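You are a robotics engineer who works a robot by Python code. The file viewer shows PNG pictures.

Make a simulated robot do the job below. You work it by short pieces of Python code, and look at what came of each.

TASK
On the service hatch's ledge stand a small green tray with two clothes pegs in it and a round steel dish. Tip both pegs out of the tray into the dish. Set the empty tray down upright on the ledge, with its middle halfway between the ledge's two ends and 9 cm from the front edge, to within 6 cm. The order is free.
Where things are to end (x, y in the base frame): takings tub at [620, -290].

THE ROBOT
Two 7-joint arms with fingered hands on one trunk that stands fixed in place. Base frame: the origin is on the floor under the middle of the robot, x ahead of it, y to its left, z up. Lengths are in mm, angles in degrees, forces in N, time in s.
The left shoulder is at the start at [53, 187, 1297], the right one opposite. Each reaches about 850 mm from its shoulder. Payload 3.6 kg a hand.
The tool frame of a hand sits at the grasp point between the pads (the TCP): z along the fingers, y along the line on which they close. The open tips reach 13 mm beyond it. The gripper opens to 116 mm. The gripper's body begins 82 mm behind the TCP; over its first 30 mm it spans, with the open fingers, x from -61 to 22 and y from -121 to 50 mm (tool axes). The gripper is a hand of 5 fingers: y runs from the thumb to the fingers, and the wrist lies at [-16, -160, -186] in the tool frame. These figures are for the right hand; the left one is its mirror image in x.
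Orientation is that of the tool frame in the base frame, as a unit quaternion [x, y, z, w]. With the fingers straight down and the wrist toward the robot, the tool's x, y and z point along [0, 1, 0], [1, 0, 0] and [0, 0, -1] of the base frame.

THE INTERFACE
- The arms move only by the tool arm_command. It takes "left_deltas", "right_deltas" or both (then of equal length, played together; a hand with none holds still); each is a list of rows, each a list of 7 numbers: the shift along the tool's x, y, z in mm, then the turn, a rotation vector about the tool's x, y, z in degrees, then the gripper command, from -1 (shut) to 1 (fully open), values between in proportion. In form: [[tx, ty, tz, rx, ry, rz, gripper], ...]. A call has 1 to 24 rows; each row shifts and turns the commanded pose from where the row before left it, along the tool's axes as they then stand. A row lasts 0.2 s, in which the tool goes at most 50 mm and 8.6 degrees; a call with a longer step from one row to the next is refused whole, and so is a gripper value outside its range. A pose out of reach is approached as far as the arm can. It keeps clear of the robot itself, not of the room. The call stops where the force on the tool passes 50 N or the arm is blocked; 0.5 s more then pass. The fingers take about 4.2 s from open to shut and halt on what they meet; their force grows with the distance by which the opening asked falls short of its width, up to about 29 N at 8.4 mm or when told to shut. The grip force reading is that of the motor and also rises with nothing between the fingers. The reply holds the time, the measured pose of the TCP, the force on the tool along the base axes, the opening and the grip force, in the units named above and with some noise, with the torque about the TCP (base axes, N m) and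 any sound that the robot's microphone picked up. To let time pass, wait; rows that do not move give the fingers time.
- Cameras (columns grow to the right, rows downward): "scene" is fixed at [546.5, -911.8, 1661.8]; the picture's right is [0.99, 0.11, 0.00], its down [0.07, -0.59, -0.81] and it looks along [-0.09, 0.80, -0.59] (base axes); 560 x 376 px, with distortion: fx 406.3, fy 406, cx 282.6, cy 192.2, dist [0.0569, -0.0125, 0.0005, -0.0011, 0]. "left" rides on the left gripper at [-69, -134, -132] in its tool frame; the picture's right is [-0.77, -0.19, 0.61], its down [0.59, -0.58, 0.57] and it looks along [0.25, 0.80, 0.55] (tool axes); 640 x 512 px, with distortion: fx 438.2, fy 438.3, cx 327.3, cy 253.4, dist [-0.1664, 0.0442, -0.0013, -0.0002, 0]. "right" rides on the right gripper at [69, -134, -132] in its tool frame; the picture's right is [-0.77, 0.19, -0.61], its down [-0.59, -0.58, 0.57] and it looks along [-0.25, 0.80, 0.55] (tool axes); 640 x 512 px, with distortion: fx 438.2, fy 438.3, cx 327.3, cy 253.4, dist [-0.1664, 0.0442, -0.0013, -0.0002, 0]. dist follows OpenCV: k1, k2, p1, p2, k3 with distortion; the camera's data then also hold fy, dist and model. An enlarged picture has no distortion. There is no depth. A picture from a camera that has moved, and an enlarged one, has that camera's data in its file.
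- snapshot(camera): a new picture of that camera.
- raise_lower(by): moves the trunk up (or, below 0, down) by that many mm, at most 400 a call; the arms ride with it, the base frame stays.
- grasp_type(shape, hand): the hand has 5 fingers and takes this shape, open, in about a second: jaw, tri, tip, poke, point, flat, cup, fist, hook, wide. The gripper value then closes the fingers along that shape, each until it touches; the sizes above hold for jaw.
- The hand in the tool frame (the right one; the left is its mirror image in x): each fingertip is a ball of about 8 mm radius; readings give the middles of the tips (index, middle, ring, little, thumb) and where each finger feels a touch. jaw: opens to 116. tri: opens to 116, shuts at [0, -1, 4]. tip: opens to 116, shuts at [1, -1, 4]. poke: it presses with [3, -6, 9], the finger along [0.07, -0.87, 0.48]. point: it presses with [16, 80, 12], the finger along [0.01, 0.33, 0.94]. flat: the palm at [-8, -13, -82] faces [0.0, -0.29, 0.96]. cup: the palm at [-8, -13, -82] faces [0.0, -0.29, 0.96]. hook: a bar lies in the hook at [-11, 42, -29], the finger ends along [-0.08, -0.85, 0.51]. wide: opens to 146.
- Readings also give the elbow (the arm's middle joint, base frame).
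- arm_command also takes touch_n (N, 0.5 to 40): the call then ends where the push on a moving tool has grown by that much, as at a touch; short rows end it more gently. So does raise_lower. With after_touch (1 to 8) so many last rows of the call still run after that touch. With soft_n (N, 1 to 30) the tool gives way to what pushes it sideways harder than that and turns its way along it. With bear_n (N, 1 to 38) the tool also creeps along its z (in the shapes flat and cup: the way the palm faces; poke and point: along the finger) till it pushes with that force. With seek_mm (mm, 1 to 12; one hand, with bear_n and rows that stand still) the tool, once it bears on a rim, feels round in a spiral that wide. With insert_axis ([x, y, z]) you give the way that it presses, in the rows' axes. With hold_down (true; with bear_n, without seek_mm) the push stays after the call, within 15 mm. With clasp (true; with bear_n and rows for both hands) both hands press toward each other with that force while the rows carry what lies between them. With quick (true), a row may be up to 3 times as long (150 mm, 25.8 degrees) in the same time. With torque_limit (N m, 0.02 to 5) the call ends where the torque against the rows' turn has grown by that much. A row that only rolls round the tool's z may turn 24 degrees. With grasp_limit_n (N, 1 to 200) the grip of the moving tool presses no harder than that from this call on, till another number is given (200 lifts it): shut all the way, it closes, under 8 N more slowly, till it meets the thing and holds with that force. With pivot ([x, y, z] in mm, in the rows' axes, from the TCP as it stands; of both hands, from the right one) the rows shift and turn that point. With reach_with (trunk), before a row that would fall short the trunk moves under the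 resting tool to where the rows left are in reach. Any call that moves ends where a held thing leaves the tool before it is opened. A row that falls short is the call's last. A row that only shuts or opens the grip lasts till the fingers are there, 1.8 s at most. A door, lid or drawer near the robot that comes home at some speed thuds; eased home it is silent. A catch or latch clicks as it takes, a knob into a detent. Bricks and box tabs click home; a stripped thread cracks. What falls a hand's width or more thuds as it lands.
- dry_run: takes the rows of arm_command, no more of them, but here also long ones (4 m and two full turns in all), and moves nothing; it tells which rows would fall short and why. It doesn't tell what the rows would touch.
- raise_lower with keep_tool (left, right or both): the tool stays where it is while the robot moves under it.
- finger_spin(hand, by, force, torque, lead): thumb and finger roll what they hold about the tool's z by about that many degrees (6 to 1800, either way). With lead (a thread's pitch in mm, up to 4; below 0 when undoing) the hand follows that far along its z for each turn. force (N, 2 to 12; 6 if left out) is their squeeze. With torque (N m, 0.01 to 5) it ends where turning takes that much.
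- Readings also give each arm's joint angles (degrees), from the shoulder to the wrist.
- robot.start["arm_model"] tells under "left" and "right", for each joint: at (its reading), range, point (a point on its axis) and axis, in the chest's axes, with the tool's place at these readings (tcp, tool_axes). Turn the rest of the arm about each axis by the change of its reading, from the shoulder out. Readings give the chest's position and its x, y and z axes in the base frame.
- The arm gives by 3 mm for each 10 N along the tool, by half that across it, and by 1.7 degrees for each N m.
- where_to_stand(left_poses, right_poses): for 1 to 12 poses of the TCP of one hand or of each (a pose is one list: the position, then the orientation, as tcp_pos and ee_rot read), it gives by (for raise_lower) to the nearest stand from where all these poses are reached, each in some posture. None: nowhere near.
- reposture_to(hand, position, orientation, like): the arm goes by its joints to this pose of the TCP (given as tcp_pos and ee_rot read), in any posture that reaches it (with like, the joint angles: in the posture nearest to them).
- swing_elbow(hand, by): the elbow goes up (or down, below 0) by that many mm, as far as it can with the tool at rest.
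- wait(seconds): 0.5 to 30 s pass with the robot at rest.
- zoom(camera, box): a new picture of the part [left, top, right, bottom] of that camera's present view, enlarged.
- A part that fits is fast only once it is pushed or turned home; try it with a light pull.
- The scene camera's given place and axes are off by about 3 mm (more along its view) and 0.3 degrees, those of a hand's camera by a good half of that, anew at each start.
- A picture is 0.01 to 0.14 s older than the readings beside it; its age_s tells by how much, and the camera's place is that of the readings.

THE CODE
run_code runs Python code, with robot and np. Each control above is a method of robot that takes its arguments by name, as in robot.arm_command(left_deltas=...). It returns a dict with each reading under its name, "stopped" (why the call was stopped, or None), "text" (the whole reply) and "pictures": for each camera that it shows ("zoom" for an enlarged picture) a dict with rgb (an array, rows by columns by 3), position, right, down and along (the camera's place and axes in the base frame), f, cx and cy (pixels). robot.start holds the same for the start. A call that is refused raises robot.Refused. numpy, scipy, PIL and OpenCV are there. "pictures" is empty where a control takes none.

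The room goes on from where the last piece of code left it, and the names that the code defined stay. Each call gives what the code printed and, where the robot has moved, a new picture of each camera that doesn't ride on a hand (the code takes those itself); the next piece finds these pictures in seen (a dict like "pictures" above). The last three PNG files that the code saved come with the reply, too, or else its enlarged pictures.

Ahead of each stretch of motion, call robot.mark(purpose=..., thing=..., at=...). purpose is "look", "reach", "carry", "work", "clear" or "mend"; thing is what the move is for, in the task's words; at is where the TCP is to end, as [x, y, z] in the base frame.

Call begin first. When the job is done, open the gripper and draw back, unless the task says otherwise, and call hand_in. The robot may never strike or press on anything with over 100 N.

Request:
begin()

```text
The code runs in /workdir/runs/start0.
time_s: 0.0
left_tcp_pos: [596.8, -36.2, 1316.4]
left_ee_rot: [0.707, 0.707, 0.0, 0.0]
left_force: [-0.8, -0.2, 1.1]
left_wrist_torque: [-0.01, -0.01, 0.02]
left_opening: 116.0
left_grasp_force: 0.0
left_shape: jaw
left_fingertips: [[-9.1, 66.1, 5.1], [9.9, 66.1, 5.6], [28.2, 66.7, 0.5], [44.4, 65.8, -19.2], [-0.4, -66.9, 4.2]]
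left_joint angles: [88.0, 16.8, -24.4, 84.9, 26.2, -112.5, 45.6]
left_elbow: [366.2, 170.3, 1294.7]
right_tcp_pos: [366.5, -432.6, 1394.3]
right_ee_rot: [0.707, 0.707, -0.001, 0.0]
right_force: [-0.5, -0.1, -0.2]
right_wrist_torque: [-0.02, 0.02, 0.0]
right_opening: 116.2
right_grasp_force: 0.2
right_shape: jaw
right_fingertips: [[9.0, 66.4, 4.9], [-10.2, 66.3, 5.0], [-28.4, 65.7, 0.1], [-44.5, 66.4, -19.5], [0.2, -67.2, 4.9]]
right_joint angles: [8.7, 95.9, 53.4, 99.9, 94.5, -100.8, 16.2]
right_elbow: [61.8, -500.7, 1335.3]
trunk travel left (down, up): [-473.0, 289.0]
chest position: [13.7, 0.5, 1280.2]
chest axes: [[0.9992, -0.0004, -0.0406], [0.0004, 1.0, 0.0], [0.0406, -0.0001, 0.9992]]
at 0 s; pictures: scene
```

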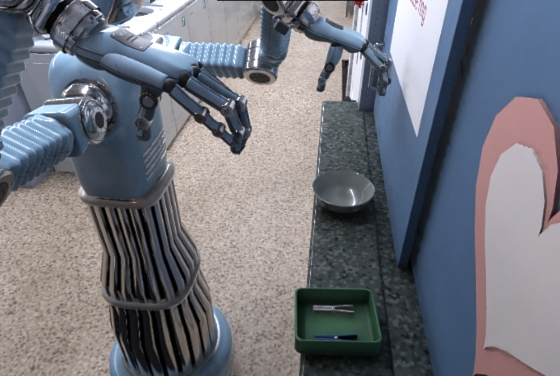

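```python
from PIL import Image
import json
print(robot.start.keys())
for k,v in robot.start.items():
    if k not in('pictures','text'): print(k,v)
def save(p,name,scale=1):
    im=Image.fromarray(p['rgb'].astype(np.uint8))
    if scale!=1: im=im.resize((int(im.width*scale),int(im.height*scale)),Image.LANCZOS)
    im.save(name)
def info(p): return {k:v for k,v in p.items() if k!='rgb'}
S=robot.snapshot(camera='scene')['pictures']['scene'];print(info(S))
L0=robot.snapshot(camera='left')['pictures']['left'];print(info(L0))
R0=robot.snapshot(camera='right')['pictures']['right'];print(info(R0))
save(S,'s.png',2);save(L0,'l.png',1.5);save(R0,'r.png',1.5)
```

```text
dict_keys(['stopped', 'text', 'time_s', 'left_tcp_pos', 'left_ee_rot', 'left_force', 'left_wrist_torque', 'left_opening', 'left_grasp_force', 'left_shape', 'left_fingertips', 'left_joint angles', 'left_elbow', 'right_tcp_pos', 'right_ee_rot', 'right_force', 'right_wrist_torque', 'right_opening', 'right_grasp_force', 'right_shape', 'right_fingertips', 'right_joint angles', 'right_elbow', 'trunk travel left (down, up)', 'chest position', 'chest axes', 'pictures', 'arm_model'])
stopped None
time_s 0.0
left_tcp_pos [596.8, -36.2, 1316.4]
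left_ee_rot [0.707, 0.707, 0.0, 0.0]
left_force [-0.8, -0.2, 1.1]
left_wrist_torque [-0.01, -0.01, 0.02]
left_opening 116.0
left_grasp_force 0.0
left_shape jaw
left_fingertips [[-9.1, 66.1, 5.1], [9.9, 66.1, 5.6], [28.2, 66.7, 0.5], [44.4, 65.8, -19.2], [-0.4, -66.9, 4.2]]
left_joint angles [88.0, 16.8, -24.4, 84.9, 26.2, -112.5, 45.6]
left_elbow [366.2, 170.3, 1294.7]
right_tcp_pos [366.5, -432.6, 1394.3]
right_ee_rot [0.707, 0.707, -0.001, 0.0]
right_force [-0.5, -0.1, -0.2]
right_wrist_torque [-0.02, 0.02, 0.0]
right_opening 116.2
right_grasp_force 0.2
right_shape jaw
right_fingertips [[9.0, 66.4, 4.9], [-10.2, 66.3, 5.0], [-28.4, 65.7, 0.1], [-44.5, 66.4, -19.5], [0.2, -67.2, 4.9]]
right_joint angles [8.7, 95.9, 53.4, 99.9, 94.5, -100.8, 16.2]
right_elbow [61.8, -500.7, 1335.3]
trunk travel left (down, up) [-473.0, 289.0]
chest position [13.7, 0.5, 1280.2]
chest axes [[0.9992, -0.0004, -0.0406], [0.0004, 1.0, 0.0], [0.0406, -0.0001, 0.9992]]
arm_model {'left': {'at': [88.02, 16.81, -24.39, 84.86, 26.22, -112.48, 45.63], 'range': [[-66.0, 170.0], [-23.0, 147.0], [-147.0, 147.0], [2.0, 144.0], [-164.0, 164.0], [-115.0, 115.0], [-172.0, 172.0]], 'point': [[19.7, 124.6, 0.1], [39.7, 186.9, 18.6], [133.3, 187.3, 15.4], [352.4, 168.8, 29.6], [392.2, 109.8, 95.0], [415.3, -19.6, 240.2], [457.6, -19.6, 205.1]], 'axis': [[0.0001, -0.9554, -0.2955], [0.0343, -0.2953, 0.9548], [-0.9994, -0.0039, 0.0347], [-0.0201, -0.7482, -0.6632], [-0.118, 0.6605, -0.7415], [-0.4567, -0.6992, -0.5501], [-0.7696, 0.0004, 0.6385]], 'slides': [False, False, False, False, False, False, False], 'tcp': [582.8, -35.9, 60.5], 'tool_axes': [[0.0004, 1.0, -0.0001], [0.9992, -0.0004, 0.0405], [0.0405, -0.0001, -0.9992]]}, 'right': {'at': [8.72, 95.87, 53.36, 99.86, 94.49, -100.75, 16.25], 'range': [[-66.0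, 170.0], [-23.0, 147.0], [-147.0, 147.0], [2.0, 144.0], [-164.0, 164.0], [-115.0, 115.0], [-172.0, 172.0]], 'point': [[19.7, -124.5, 0.1], [22.7, -192.5, 0.3], [25.5, -285.5, 10.1], [45.7, -499.5, 58.5], [91.1, -502.2, 143.8], [180.9, -448.4, 309.3], [223.2, -448.4, 274.2]], 'axis': [[-0.0001, -0.9553, 0.2956], [-0.9884, -0.0448, -0.1451], [0.0297, -0.9941, 0.1045], [-0.882, 0.0231, 0.4708], [0.4584, 0.2748, 0.8452], [0.1785, -0.9601, 0.2154], [0.7699, -0.0001, -0.6382]], 'slides': [False, False, False, False, False, False, False], 'tcp': [348.5, -432.2, 129.6], 'tool_axes': [[0.0001, 1.0, 0.0], [0.9992, -0.0001, 0.0409], [0.0409, 0.0, -0.9992]]}}
{'position': array([ 546.5, -911.8, 1661.8]), 'right': array([0.9936, 0.1126, 0.    ]), 'down': array([ 0.0664, -0.5856, -0.8079]), 'along': array([-0.091 ,  0.8027, -0.5894]), 'f': 406.3, 'cx': 282.6, 'cy': 192.2, 'fy': 406.0, 'dist': array([ 0.0569, -0.0125,  0.0005, -0.0011,  0.    ]), 'model': 'radial', 'age_s': 0.039}
{'position': array([ 464.5, -105.6, 1451.2]), 'right': array([-0.1871, -0.769 , -0.6113]), 'down': array([-0.5764,  0.5898, -0.5656]), 'along': array([ 0.7955,  0.2466, -0.5536]), 'f': 438.2, 'cx': 327.3, 'cy': 253.4, 'fy': 438.3, 'dist': array([-0.1664,  0.0442, -0.0013, -0.0002,  0.    ]), 'model': 'radial', 'age_s': 0.027}
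{'position': array([ 231.9, -363.3, 1527.9]), 'right': array([ 0.1864, -0.7694,  0.6109]), 'down': array([-0.5763, -0.5892, -0.5663]), 'along': array([ 0.7957, -0.2466, -0.5533]), 'f': 438.2, 'cx': 327.3, 'cy': 253.4, 'fy': 438.3, 'dist': array([-0.1664,  0.0442, -0.0013, -0.0002,  0.    ]), 'model': 'radial', 'age_s': 0.031}
at 0 s; pictures: s.png, l.png, r.png
```

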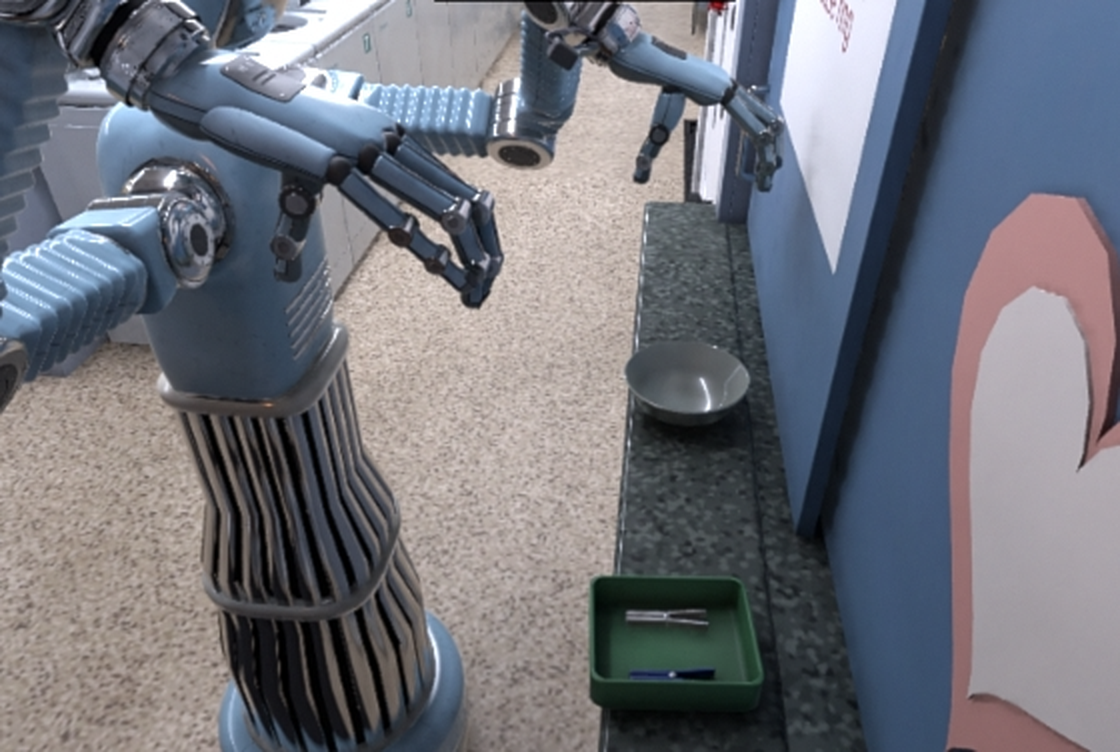

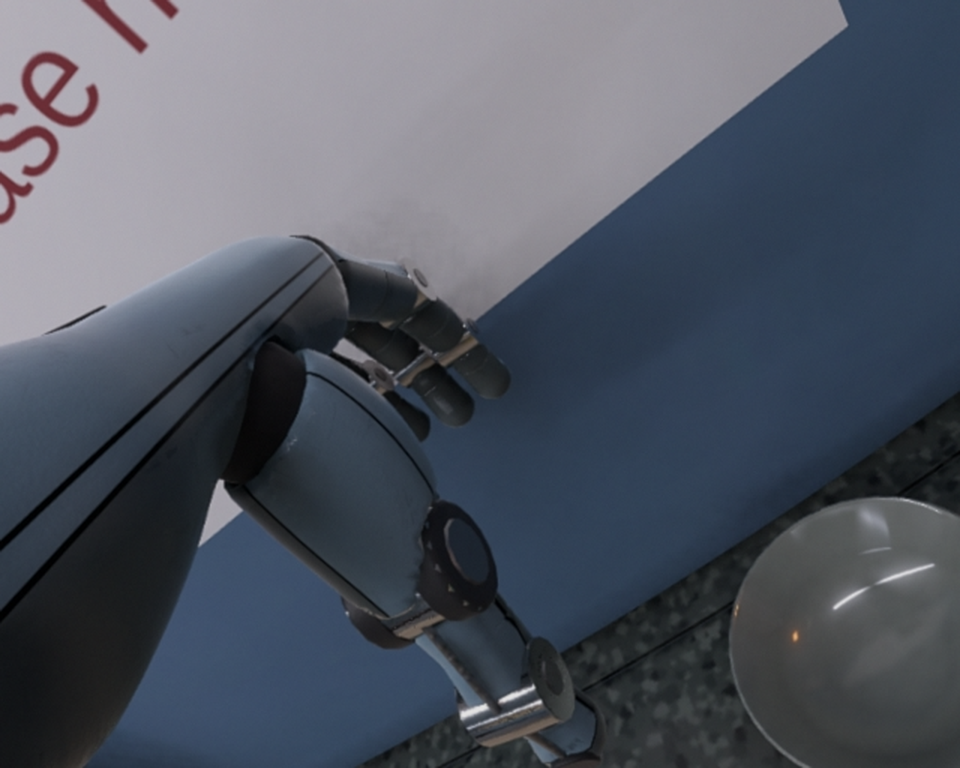

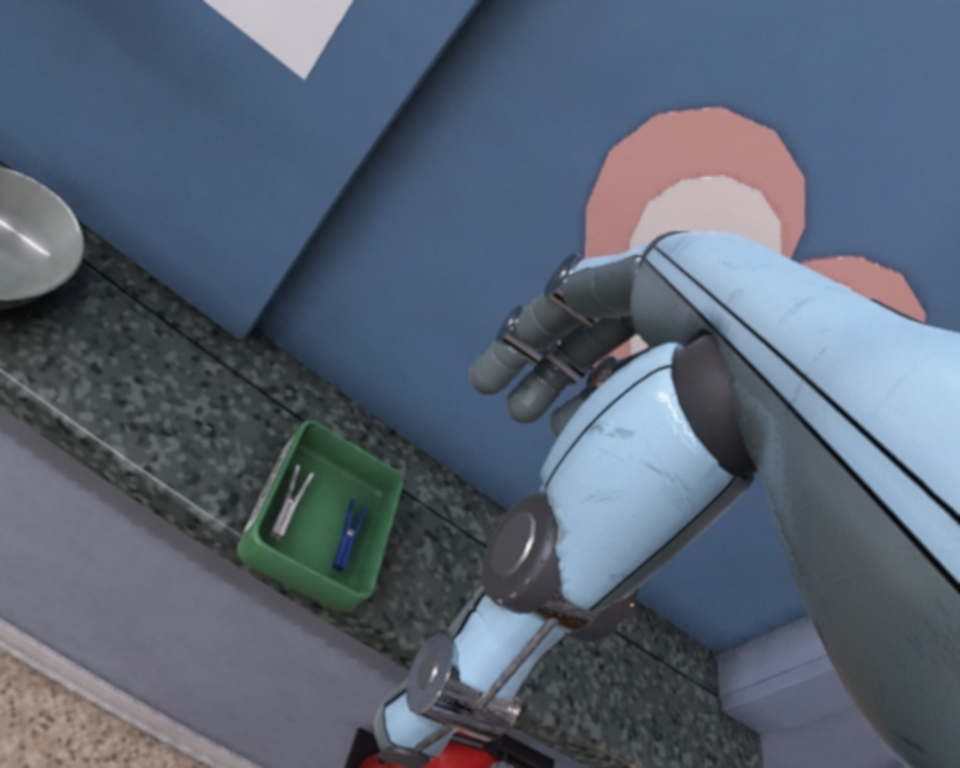

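```python
import cv2
def ray(p,u,v):
    K=np.array([[p['f'],0,p['cx']],[0,p.get('fy',p['f']),p['cy']],[0,0,1]])
    d=p.get('dist',None)
    if d is None: d=np.zeros(5)
    x,y=cv2.undistortPointsIter(np.array([[[u,v]]],float),K,np.array(d,float),None,None,(3,100,1e-9))[0,0]
    r=x*np.array(p['right'])+y*np.array(p['down'])+np.array(p['along'])
    return np.array(p['position'],float),r/np.linalg.norm(r)
def atz(p,u,v,z):
    o,r=ray(p,u,v); return o+r*(z-o[2])/r[2]
def tri(*obs):
    A=np.zeros((3,3));b=np.zeros(3);rs=[]
    for p,u,v in obs:
        o,r=ray(p,u,v);M=np.eye(3)-np.outer(r,r);A+=M;b+=M@o;rs.append((o,M))
    X=np.linalg.solve(A,b)
    return X.round(1),[round(float(np.linalg.norm(M@(X-o))),1) for o,M in rs]
def proj(p,X):
    X=np.atleast_2d(np.array(X,float))-p['position']
    c=np.stack([X@p['right'],X@p['down'],X@p['along']],1)
    K=np.array([[p['f'],0,p['cx']],[0,p.get('fy',p['f']),p['cy']],[0,0,1]])
    d=p.get('dist',None)
    if d is None: d=np.zeros(5)
    return cv2.projectPoints(c,np.zeros(3),np.zeros(3),K,np.array(d,float))[0][:,0]
Z1=robot.zoom(camera='scene',box=[280,270,400,370])['pictures']['zoom'];print(info(Z1),Z1['rgb'].shape)
Z2=robot.zoom(camera='right',box=[140,265,290,415])['pictures']['zoom'];print(info(Z2),Z2['rgb'].shape)
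Z3=robot.zoom(camera='scene',box=[295,150,395,230])['pictures']['zoom'];print(info(Z3),Z3['rgb'].shape)
save(Z1,'a.png');save(Z2,'b.png');save(Z3,'c.png')
```

```text
{'position': array([ 546.5, -911.8, 1661.8]), 'right': array([0.9936, 0.1126, 0.    ]), 'down': array([ 0.0664, -0.5856, -0.8079]), 'along': array([-0.091 ,  0.8027, -0.5894]), 'f': 1546.2, 'cx': 62.6, 'cy': -294.4, 'age_s': 0.039} (375, 560, 3)
{'position': array([ 231.9, -363.3, 1527.9]), 'right': array([ 0.1864, -0.7694,  0.6109]), 'down': array([-0.5763, -0.5892, -0.5663]), 'along': array([ 0.7957, -0.2466, -0.5533]), 'f': 1406.7, 'cx': 697.9, 'cy': -37.3, 'age_s': 0.031} (512, 640, 3)
{'position': array([ 546.5, -911.8, 1661.8]), 'right': array([0.9936, 0.1126, 0.    ]), 'down': array([ 0.0664, -0.5856, -0.8079]), 'along': array([-0.091 ,  0.8027, -0.5894]), 'f': 1905.1, 'cx': -11.8, 'cy': 198.0, 'age_s': 0.039} (375, 560, 3)
at 0 s; pictures: a.png, b.png, c.png
```

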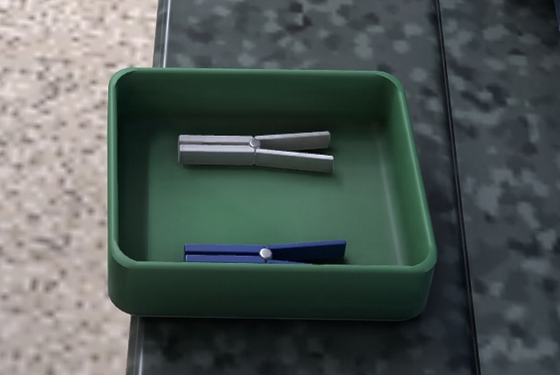

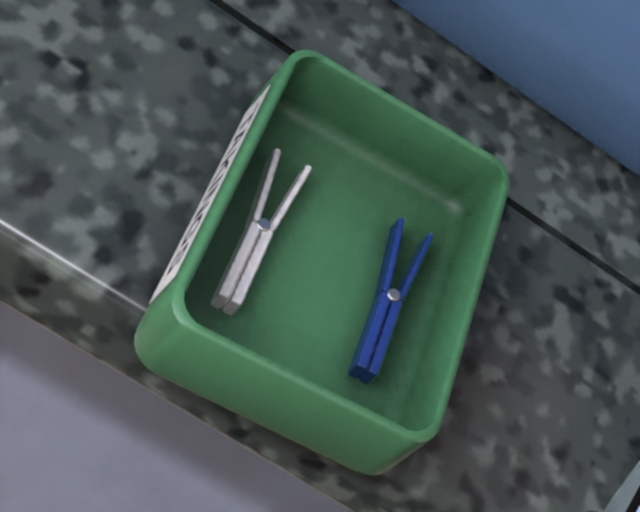

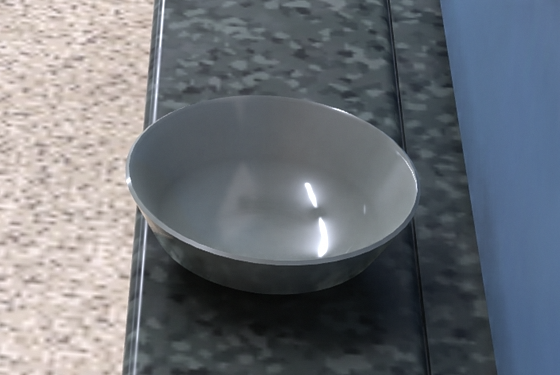

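```python
print('white pin',tri((Z1,255,143),(Z2,264,224)))
print('blue pin',tri((Z1,265,253),(Z2,394,295)))
print('white tips',tri((Z1,329,133),(Z2,277,151)),tri((Z1,332,157),(Z2,309,168)))
print('corner front-left',tri((Z1,116,74),(Z2,180,313)))
print('corner back-left',tri((Z1,396,77),(Z2,301,54)))
print('corner back-right',tri((Z1,429,264),(Z2,503,172)))
print('corner front-right',tri((Z1,117,260),(Z2,431,434)))
print('bottom corner front-right',tri((Z1,116,310),(Z2,379,474)))
save(Z1,'a.png',2);save(Z2,'b.png',2)
Z4=robot.zoom(camera='right',box=[0,90,240,400])['pictures']['zoom'];save(Z4,'c.png',2)
```

```text
white pin (array([ 584.4, -429.4, 1055.4]), [0.3, 0.3])
blue pin (array([ 589.5, -489.7, 1055.6]), [0.5, 0.5])
white tips (array([ 619.7, -418.6, 1053.9]), [0.7, 0.7]) (array([ 620.6, -433.4, 1054.9]), [0.7, 0.7])
corner front-left (array([ 515.9, -416.6, 1081.1]), [0.3, 0.3])
corner back-left (array([ 649. , -402.6, 1079. ]), [1.4, 1.4])
corner back-right (array([ 657.2, -504.3, 1079.8]), [0.7, 0.7])
corner front-right (array([ 525.6, -518.1, 1082.3]), [0.5, 0.5])
bottom corner front-right (array([ 525.4, -517.6, 1043.9]), [0.2, 0.2])
at 0 s; pictures: a.png, b.png, c.png
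```

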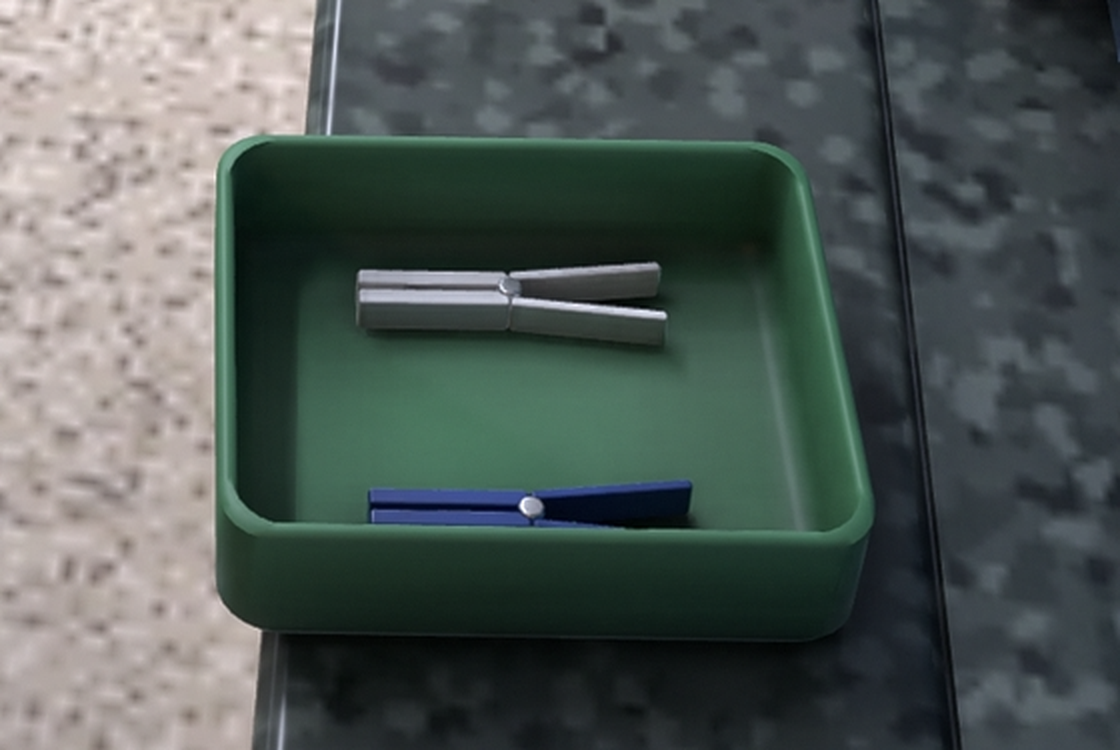

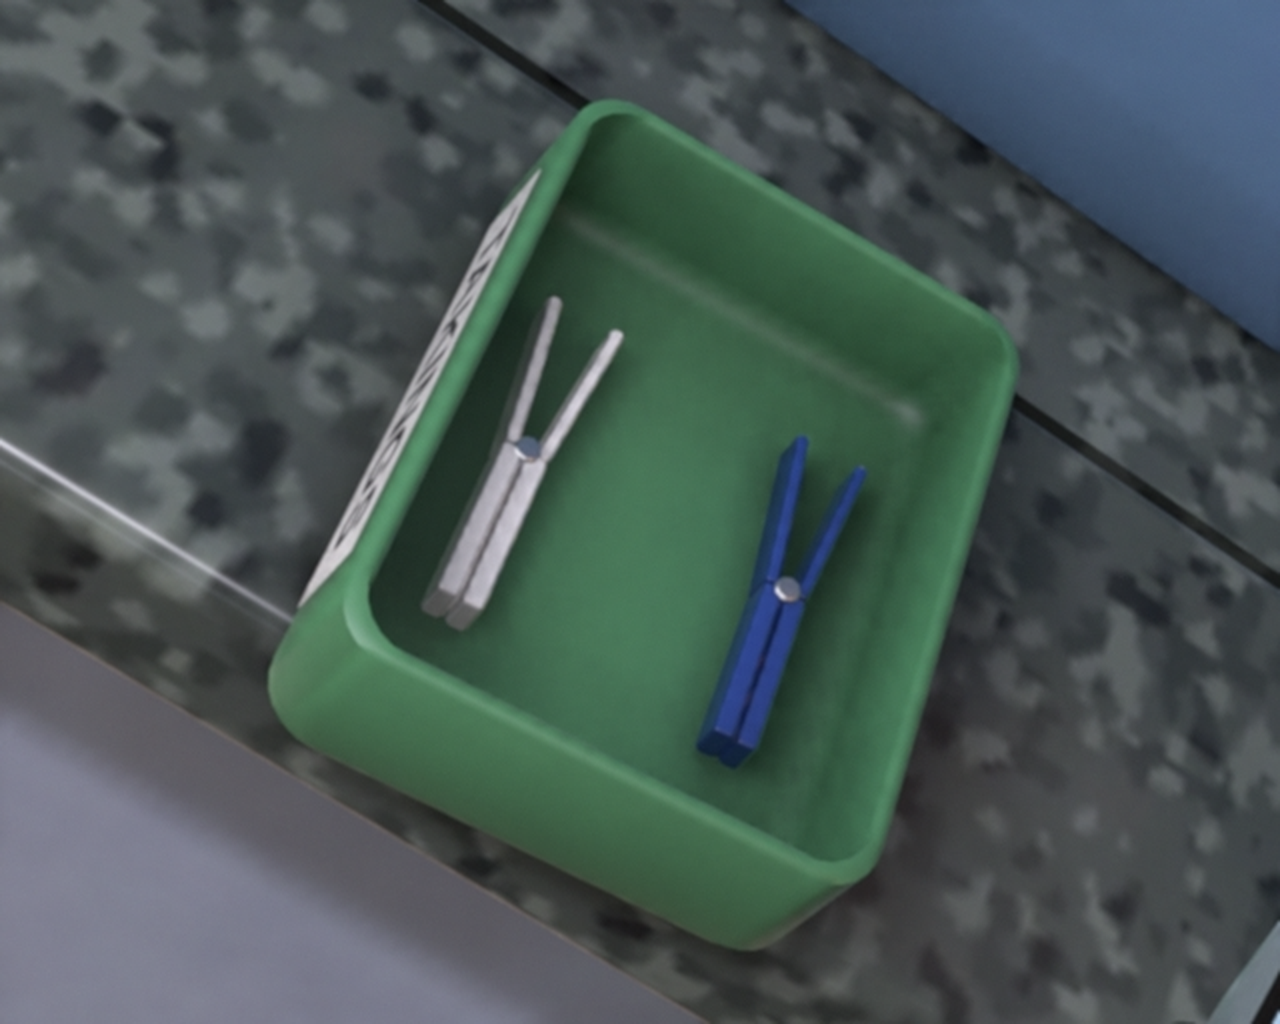

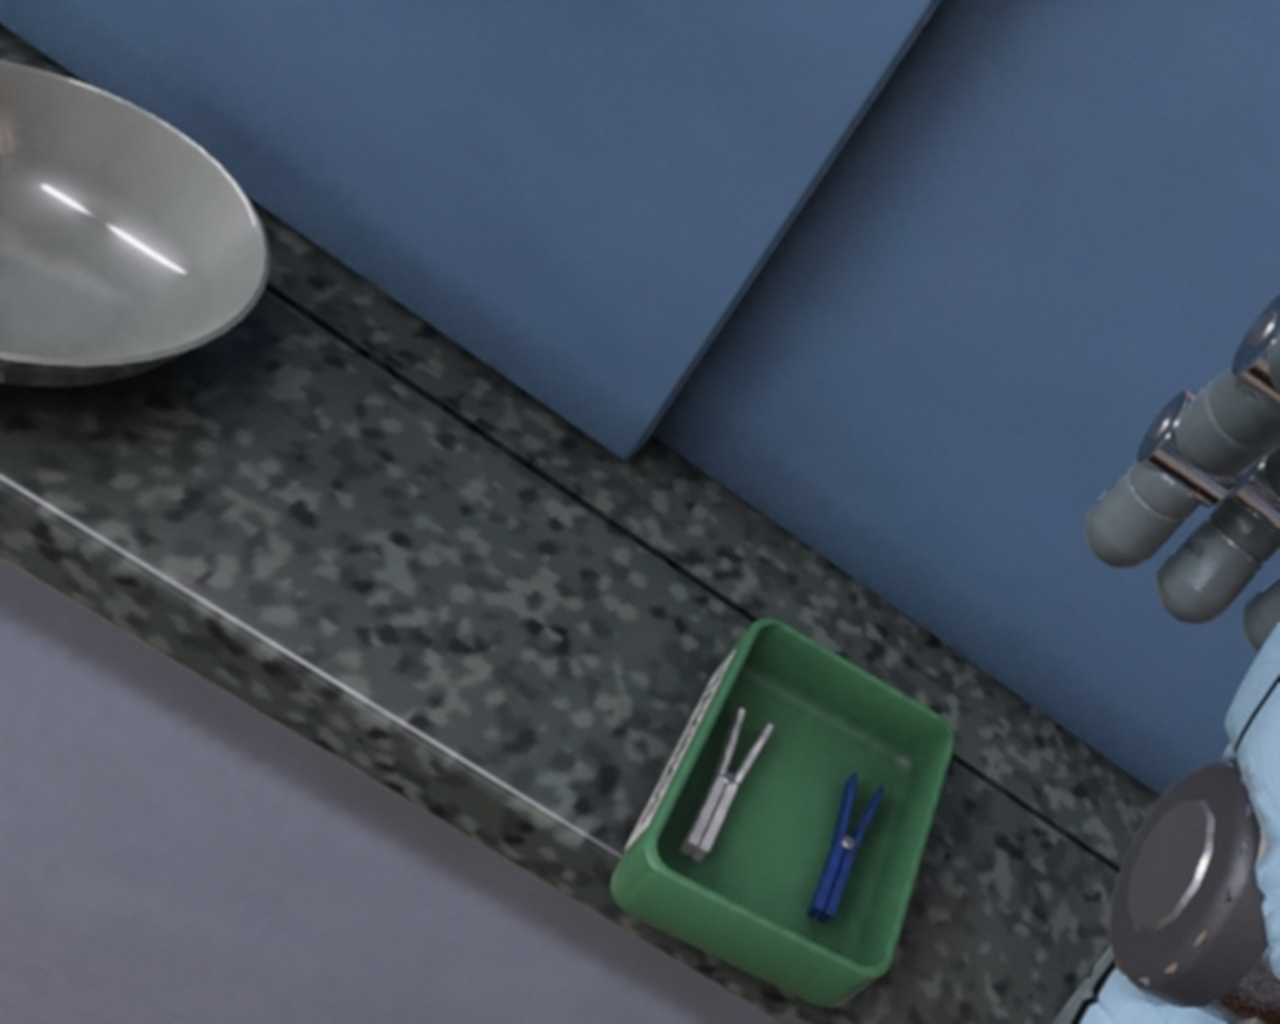

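```python
Z5=robot.zoom(camera='scene',box=[370,220,450,300])['pictures']['zoom']
print('shutter corner',tri((S,799/2,536/2),(Z4,626/2,460/2)))
for uv in [(645/2,203/2),(716/2,203/2),(600/2,750/2),(611/2,570/2),(627/2,400/2),(750/2,228/2),(864/2,750/2)]:
    print(uv,atz(S,*uv,1041).round())
for uv in [(718/1.5,655/1.5),(720/1.5,705/1.5),(762/1.5,738/1.5),(0,372/1.5),(240/1.5,535/1.5)]:
    print('R',uv,atz(R0,*uv,1041).round())
# dish rim fit
from scipy.optimize import least_squares
obs=[(Z3,126,175),(Z3,419,190),(Z3,260,95.5),(Z3,290,265),(Z3,160,119),(Z3,380,131),(Z3,160,228),(Z3,385,241)]
obs+=[(Z4,x/2,y/2) for x,y in [(0,61),(150,115),(250,200),(270,255),(240,320),(150,360),(30,366)]]
obs+=[(L0,x/1.5,y/1.5) for x,y in [(729,650),(880,497),(770,548),(760,745),(955,513)]]
def res(q): return [np.hypot(*(atz(p,u,v,q[2])[:2]-q[:2]))-q[3] for p,u,v in obs]
f=least_squares(res,[600,-100,1090,80]);print(f.x,np.round(f.fun,1))
def ortho(p,z,x0,x1,y0,y1,s):
    xs=np.arange(x1,x0,-1/s);ys=np.arange(y1,y0,-1/s)
    Y,X=np.meshgrid(ys,xs)
    uv=proj(p,np.stack([X.ravel(),Y.ravel(),np.full(X.size,z)],1)).reshape(X.shape+(2,)).astype(np.float32)
    im=cv2.remap(p['rgb'].astype(np.uint8),uv[...,0],uv[...,1],cv2.INTER_CUBIC).copy()
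    return im
def grid(im,x0,x1,y0,y1,s,st):
    im=im.copy()
    for x in range(int(np.ceil(x0/st)*st),int(x1),st):
        r=int((x1-x)*s);cv2.line(im,(0,r),(im.shape[1],r),(255,255,0),1);cv2.putText(im,str(x),(2,r-2),0,0.4,(255,255,255),1)
    for y in range(int(np.ceil(y0/st)*st),int(y1),st):
        c=int((y1-y)*s);cv2.line(im,(c,0),(c,im.shape[0]),(255,255,0),1);cv2.putText(im,str(y),(c+2,12),0,0.4,(255,255,255),1)
    return im
b=(490,690,-550,-370,3)
Image.fromarray(np.hstack([grid(ortho(Z1,1081,*b),*b,20),grid(ortho(Z2,1081,*b),*b,20)])).save('a.png')
b=(450,850,-1100,500,0.8)
Image.fromarray(np.vstack([grid(ortho(S,1041,*b),*b,100),grid(ortho(R0,1041,*b),*b,100)])).save('b.png')
```

```text
shutter corner (array([ 717.5, -306.3, 1044.5]), [0.8, 0.8])
(322.5, 101.5) [ 534.  520. 1041.]
(358.0, 101.5) [ 665.  534. 1041.]
(300.0, 375.0) [ 534. -554. 1041.]
(305.5, 285.0) [ 530. -370. 1041.]
(313.5, 200.0) [ 532.  -91. 1041.]
(375.0, 114.0) [ 720.  432. 1041.]
(432.0, 375.0) [ 742. -529. 1041.]
R (478.6666666666667, 436.6666666666667) [  743. -1023.  1041.]
R (480.0, 470.0) [  669. -1021.  1041.]
R (508.0, 492.0) [  658. -1108.  1041.]
R (0, 248.0) [ 534. -181. 1041.]
R (160.0, 356.6666666666667) [ 535. -408. 1041.]
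[ 600.28242991 -100.37428987 1092.70830635   75.08171876] [-1.2  0.8 -0.   0.1 -1.3  0.4 -0.1  0.2  1.3  0.2 -0.3 -0.6 -1.2 -0.8
  0.9 -2.   0.9 -3.3  3.5  2.6]
at 0 s; pictures: a.png, b.png
```

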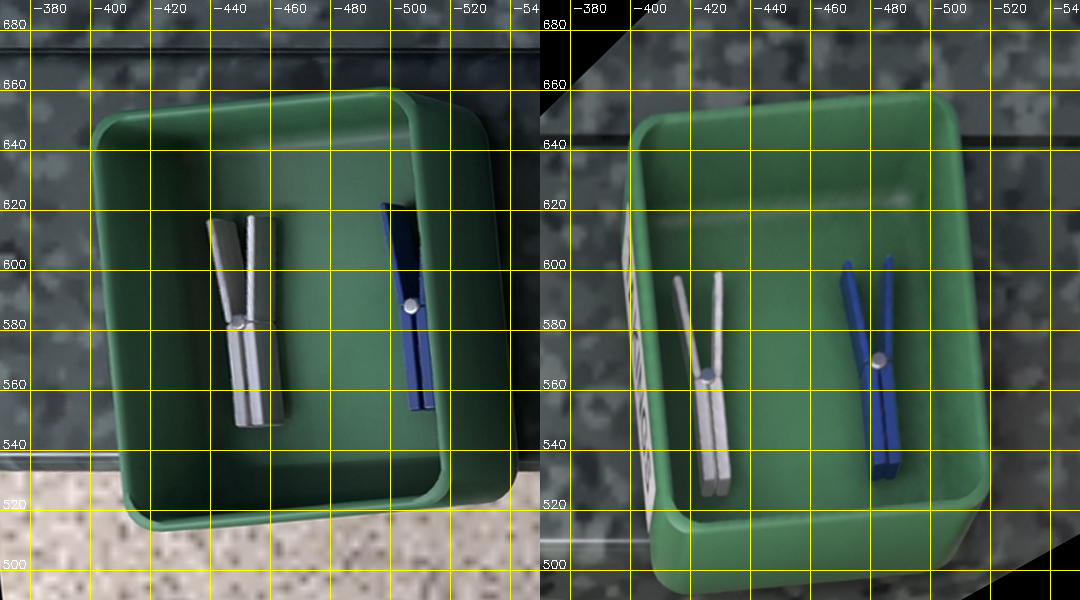

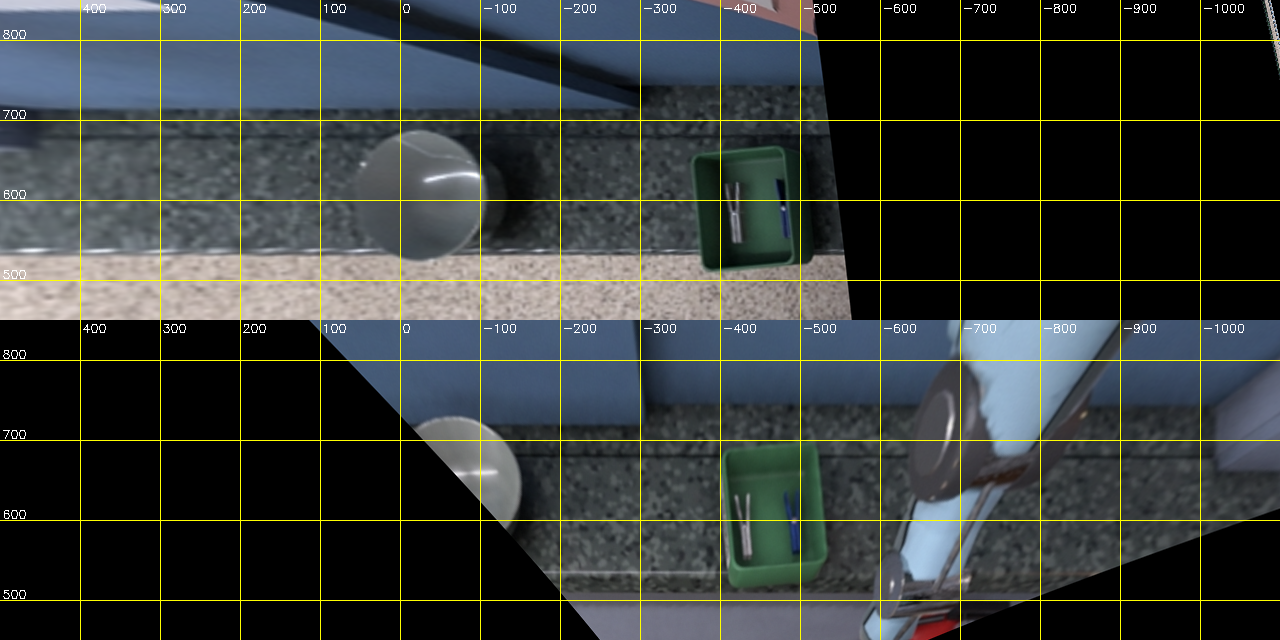

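```python
from scipy.spatial.transform import Rotation as Rot, Slerp
def Rx(a): return Rot.from_euler('x',a,degrees=True)
def Ry(a): return Rot.from_euler('y',a,degrees=True)
def Rz(a): return Rot.from_euler('z',a,degrees=True)
Rdown=Rot.from_matrix(np.array([[0,1,0],[1,0,0],[0,0,-1]]).T)
LEDGE=1042.;H=39.
tray0_p=np.array([586.5,-459.7,LEDGE]);tray0_R=Rz(5.2)
g_p=np.array([-68.5,21,26.]);g_R=Ry(-8)*Rdown   # tool in tray frame
def tool(tp,tR): return tp+tR.apply(g_p),tR*g_R
def rows_from(p,R,poses,g):
    out=[]
    for i,(q,Q) in enumerate(poses):
        gi=g[i] if hasattr(g,'__len__') else g
        out.append([*map(float,R.inv().apply(q-p)),*map(float,(R.inv()*Q).as_rotvec(degrees=True)),float(gi)])
        p,R=q,Q
    return out
def cur(r): return np.array(r['right_tcp_pos'],float),Rot.from_quat(r['right_ee_rot'])
lip=np.array([18,-54,H])
def pour_pose(phi,pitch,lp,yaw=0):
    R=Rz(yaw)*Ry(pitch)*Rx(phi); return np.array(lp,float)-R.apply(lip),R
G=tool(tray0_p,tray0_R);print(G[0],G[1].as_matrix().round(2))
path=[(G[0]+[0,0,50],G[1]),G,(G[0]+[0,0,60],G[1])]
for phi,pitch,lp in [(10,3,(600,-300,1150)),(35,10,(600,-120,1150)),(60,15,(600,-80,1140)),(90,15,(600,-80,1120)),(110,15,(600,-80,1115)),(125,15,(600,-80,1115)),(140,15,(600,-80,1120))]:
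    path.append(tool(*pour_pose(phi,pitch,lp)))
for p,R in path: print(p.round(),'wrist',(p+R.apply([-16,-160,-186])).round(),'cam',(p+R.apply([69,-134,-132])).round())
r=robot.dry_run(right_deltas=rows_from(*cur(robot.start),path,0));print(r['text'])
Z6=robot.zoom(camera='scene',box=[40,0,270,165])['pictures']['zoom'];save(Z6,'a.png',2)
```

```text
[ 516.37863451 -444.99475937 1068.        ] [[-0.09  0.99  0.14]
 [ 1.    0.09  0.01]
 [ 0.    0.14 -0.99]]
[ 516. -445. 1118.] wrist [ 334. -478. 1280.] cam [ 360. -390. 1230.]
[ 516. -445. 1068.] wrist [ 334. -478. 1230.] cam [ 360. -390. 1180.]
[ 516. -445. 1128.] wrist [ 334. -478. 1290.] cam [ 360. -390. 1240.]
[ 514. -224. 1155.] wrist [ 338. -268. 1321.] cam [ 369. -175. 1285.]
[ 520.  -51. 1197.] wrist [ 360. -157. 1350.] cam [ 394.  -59. 1353.]
[ 532.  -31. 1219.] wrist [ 371. -179. 1331.] cam [ 416.  -94. 1370.]
[ 536.  -67. 1215.] wrist [ 354. -229. 1247.] cam [ 408. -179. 1321.]
[ 536.  -93. 1210.] wrist [ 340. -240. 1189.] cam [ 397. -222. 1274.]
[ 534. -112. 1204.] wrist [ 329. -236. 1149.] cam [ 386. -244. 1236.]
[ 532. -129. 1199.] wrist [ 319. -221. 1117.] cam [ 375. -254. 1198.]
every row is in reach
right fingertips at the last pose, as now bent (base frame): [[596.0, -138.0, 1186.0], [593.0, -124.0, 1174.0], [588.0, -113.0, 1160.0], [579.0, -113.0, 1136.0], [470.0, -120.0, 1227.0]]
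at 0 s; pictures: scene, a.png
```

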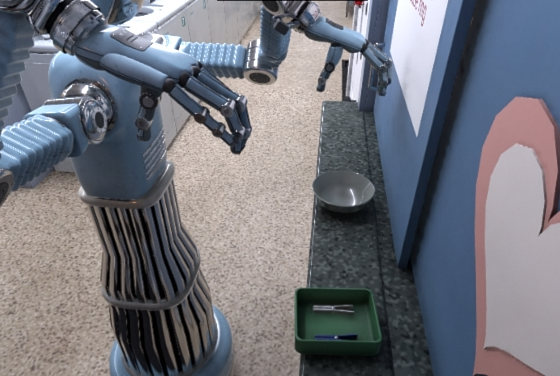

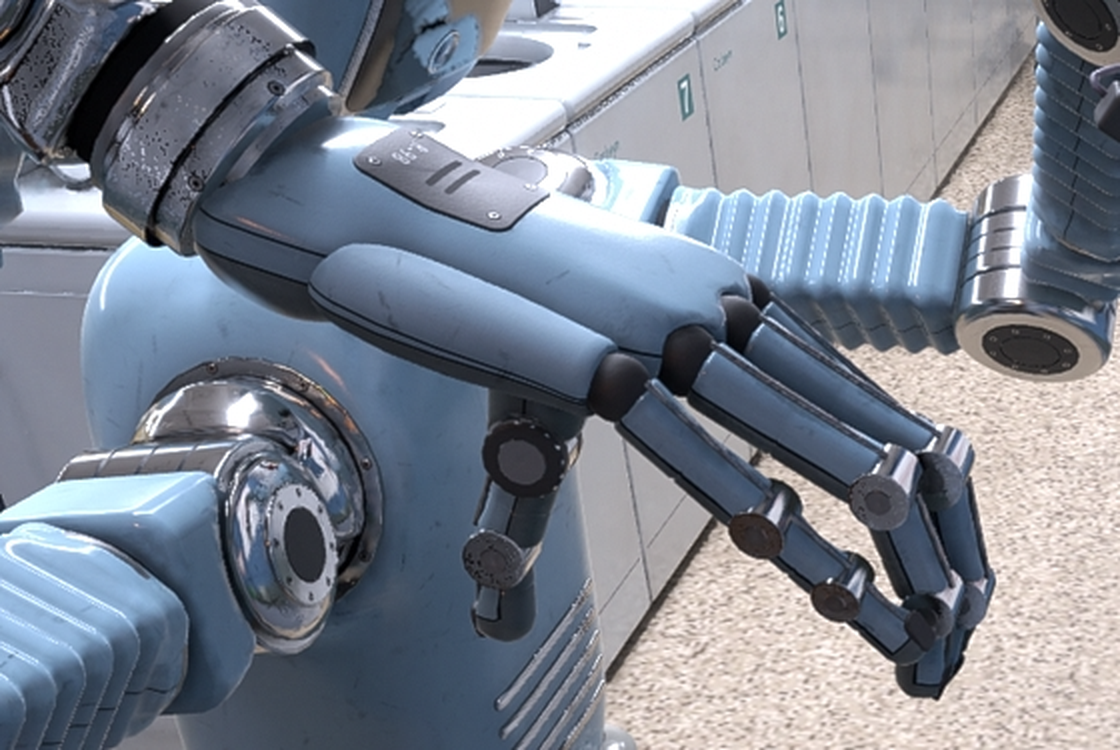

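```python
def ease(t): return t*t*(3-2*t)
def bez(P,t):
    P=[np.array(p,float) for p in P]
    while len(P)>1: P=[a*(1-t)+b*t for a,b in zip(P[:-1],P[1:])]
    return P[0]
def slerp(A,B,t): return A*Rot.from_rotvec((A.inv()*B).as_rotvec()*t)
def gv(mm): return mm/116*2-1
def show(r):
    for k,v in r.items():
        if k.startswith('right') or k in('stopped','time_s','chest position','left_tcp_pos') or 'sound' in k: print(k,v)
def chk(rows):
    a=np.array(rows);print(len(a),'rows; max step',np.linalg.norm(a[:,:3],axis=1).max().round(1),np.linalg.norm(a[:,3:6],axis=1).max().round(1))
p0,Q0=cur(robot.start)
pre=G[0]+[-2,0,38]
N=14
poses=[(bez([p0,p0+[70,-5,-70],pre+[0,0,110],pre],ease((i+1)/N)),slerp(Q0,G[1],ease((i+1)/N))) for i in range(N)]
rows=rows_from(p0,Q0,poses,gv(32));chk(rows)
robot.mark(purpose='reach',thing='small green tray',at=[float(x) for x in G[0].round()])
r=robot.arm_command(right_deltas=rows);print(r['text'])
R1=robot.snapshot(camera='right')['pictures']['right'];save(R1,'a.png',2)
Z7=robot.zoom(camera='scene',box=[200,220,400,370])['pictures']['zoom'];save(Z7,'b.png',2)
```

```text
14 rows; max step 36.4 1.0
time_s: 3.1
left_tcp_pos: [597.1, -36.4, 1316.1]
left_ee_rot: [0.708, 0.707, 0.0, 0.0]
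left_force: [0.6, 0.4, 0.0]
left_wrist_torque: [0.0, -0.02, 0.01]
left_opening: 116.0
left_grasp_force: 0.0
left_shape: jaw
left_fingertips: [[-9.1, 66.1, 5.1], [9.9, 66.1, 5.6], [28.2, 66.7, 0.5], [44.4, 65.8, -19.2], [-0.4, -66.9, 4.2]]
left_joint angles: [88.1, 16.8, -24.4, 84.7, 26.2, -112.4, 45.6]
left_elbow: [368.6, 167.1, 1295.4]
right_tcp_pos: [514.7, -444.6, 1107.0]
right_ee_rot: [0.673, 0.736, 0.052, 0.049]
right_force: [0.2, -0.3, -0.4]
right_wrist_torque: [-0.02, -0.02, 0.01]
right_opening: 33.4
right_grasp_force: 0.0
right_shape: jaw
right_fingertips: [[8.6, 22.8, 4.3], [-9.8, 23.9, 4.1], [-26.1, 25.5, 0.7], [-43.5, 26.8, -16.9], [-0.3, -25.1, 4.5]]
right_joint angles: [0.8, 69.0, 18.7, 104.7, 69.8, -54.8, 3.2]
right_elbow: [57.9, -488.3, 1171.8]
right joints allow a turn about the tool's z of: [160.0, -70.0]
trunk travel left (down, up): [-473.0, 289.0]
chest position: [13.8, 0.5, 1279.9]
chest axes: [[0.9992, 0.0, -0.0408], [0.0, 1.0, 0.0001], [0.0408, -0.0001, 0.9992]]
at 3 s; pictures: scene, a.png, b.png
```

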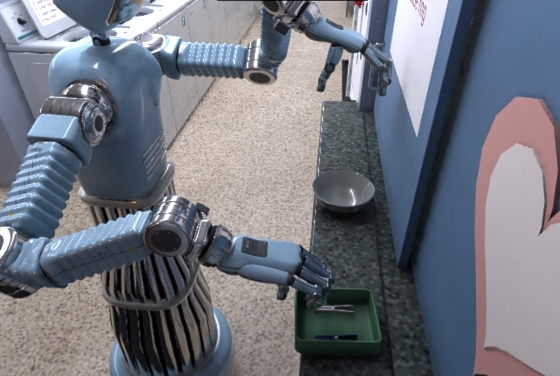

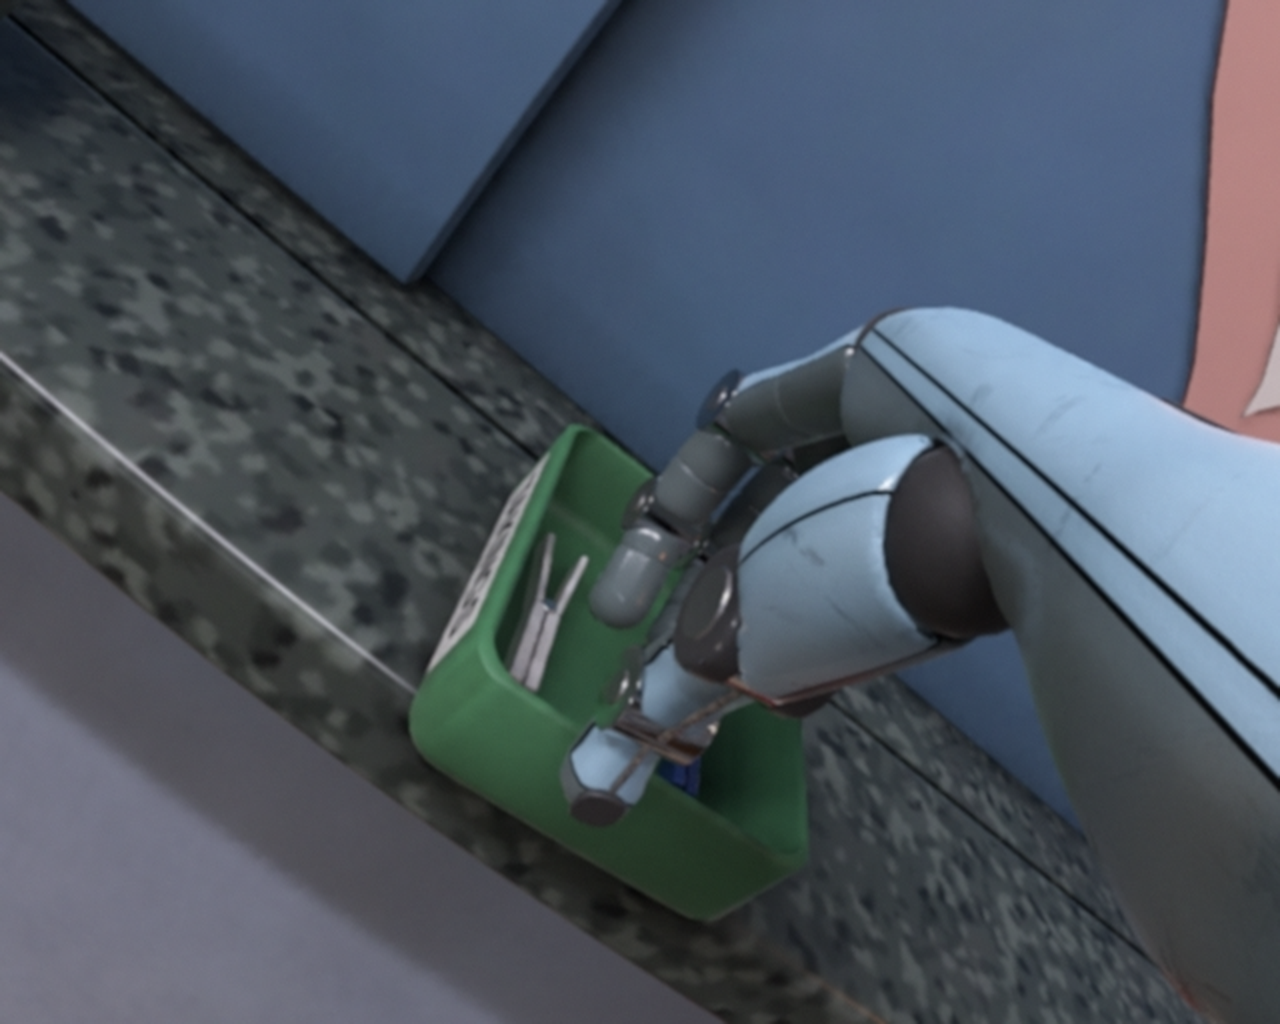

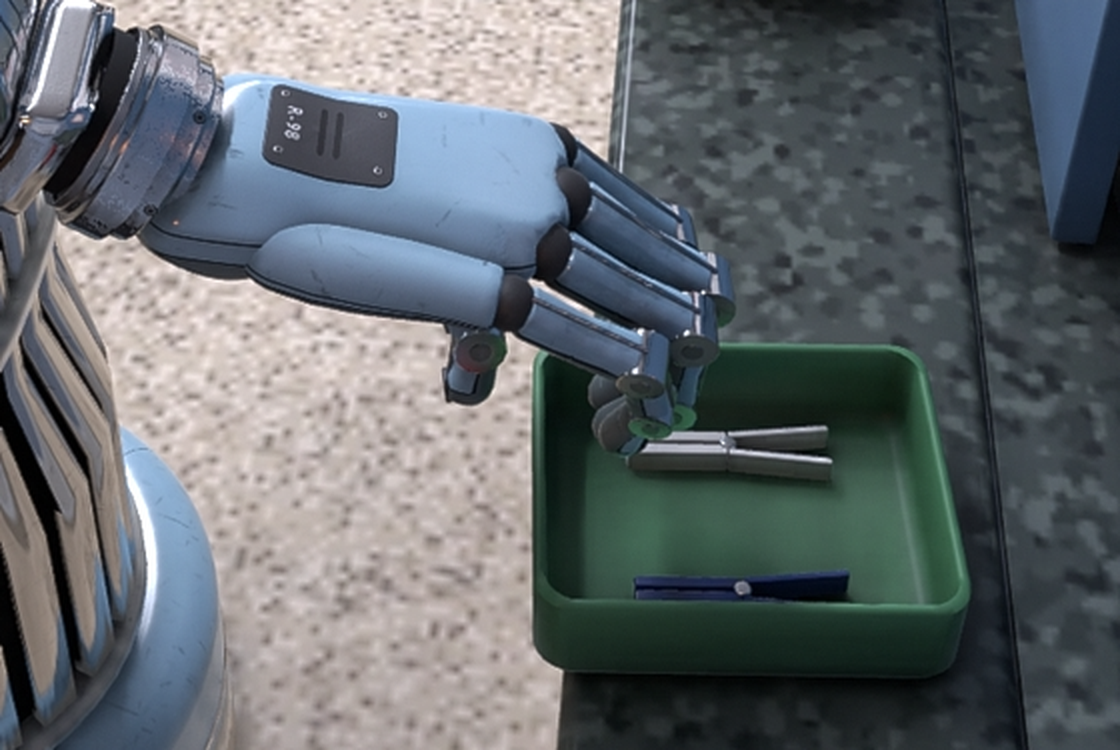

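```python
def rrect(a,b,rad,z,n=6):
    pts=[]
    for cx,cy,t0 in [(a-rad,b-rad,0),(-a+rad,b-rad,90),(-a+rad,-b+rad,180),(a-rad,-b+rad,270)]:
        for t in np.radians(np.linspace(t0,t0+90,n)): pts.append([cx+rad*np.cos(t),cy+rad*np.sin(t),z])
    return np.array(pts)
def overlay(p,tp,tR,r,name,s=2):
    im=cv2.resize(p['rgb'].astype(np.uint8),None,fx=s,fy=s,interpolation=cv2.INTER_CUBIC)
    for z,col in((H,(255,255,0)),(0,(255,0,255))):
        uv=(proj(p,tp+tR.apply(rrect(70,54,12,z)))+0.5)*s-0.5
        cv2.polylines(im,[uv.round().astype(np.int32)],True,col,1)
    if r is not None:
        q,Q=cur(r)
        for t in r['right_fingertips']:
            uv=(proj(p,q+Q.apply(t))[0]+0.5)*s;cv2.circle(im,tuple(int(x) for x in uv),3,(255,0,0),-1)
    Image.fromarray(im).save(name)
overlay(R1,tray0_p,tray0_R,r,'a.png');overlay(Z7,tray0_p,tray0_R,r,'b.png')
print(tri((Z1,255,143),(Z2,264,224),(R1,551/2,605/2)))
print(tri((S,799/2,536/2),(Z4,626/2,460/2),(R1,407/2,283/2),(Z7,1054/2,243/2)))
q,Q=cur(r)
def in_tool_at_x(p,u,v,x):
    o,d=ray(p,u,v);o=Q.inv().apply(o-q);d=Q.inv().apply(d);return (o+d*(x-o[0])/d[0]).round()
print('little MCP',in_tool_at_x(Z7,512/2,303/2,-48),'PIP',in_tool_at_x(Z7,638/2,384/2,-55),'DIP',in_tool_at_x(Z7,650/2,425/2,-53),'heel',in_tool_at_x(Z7,270/2,270/2,-48))
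```

```text
(array([ 584.3, -429.7, 1056.5]), [0.3, 1.0, 0.9])
(array([ 716.1, -307.5, 1047. ]), [1.5, 1.6, 2.2, 1.7])
little MCP [-48.   4. -84.] PIP [-55.  38. -51.] DIP [-53.  40. -29.] heel [ -48.  -66. -106.]
at 3 s; pictures: a.png, b.png
```

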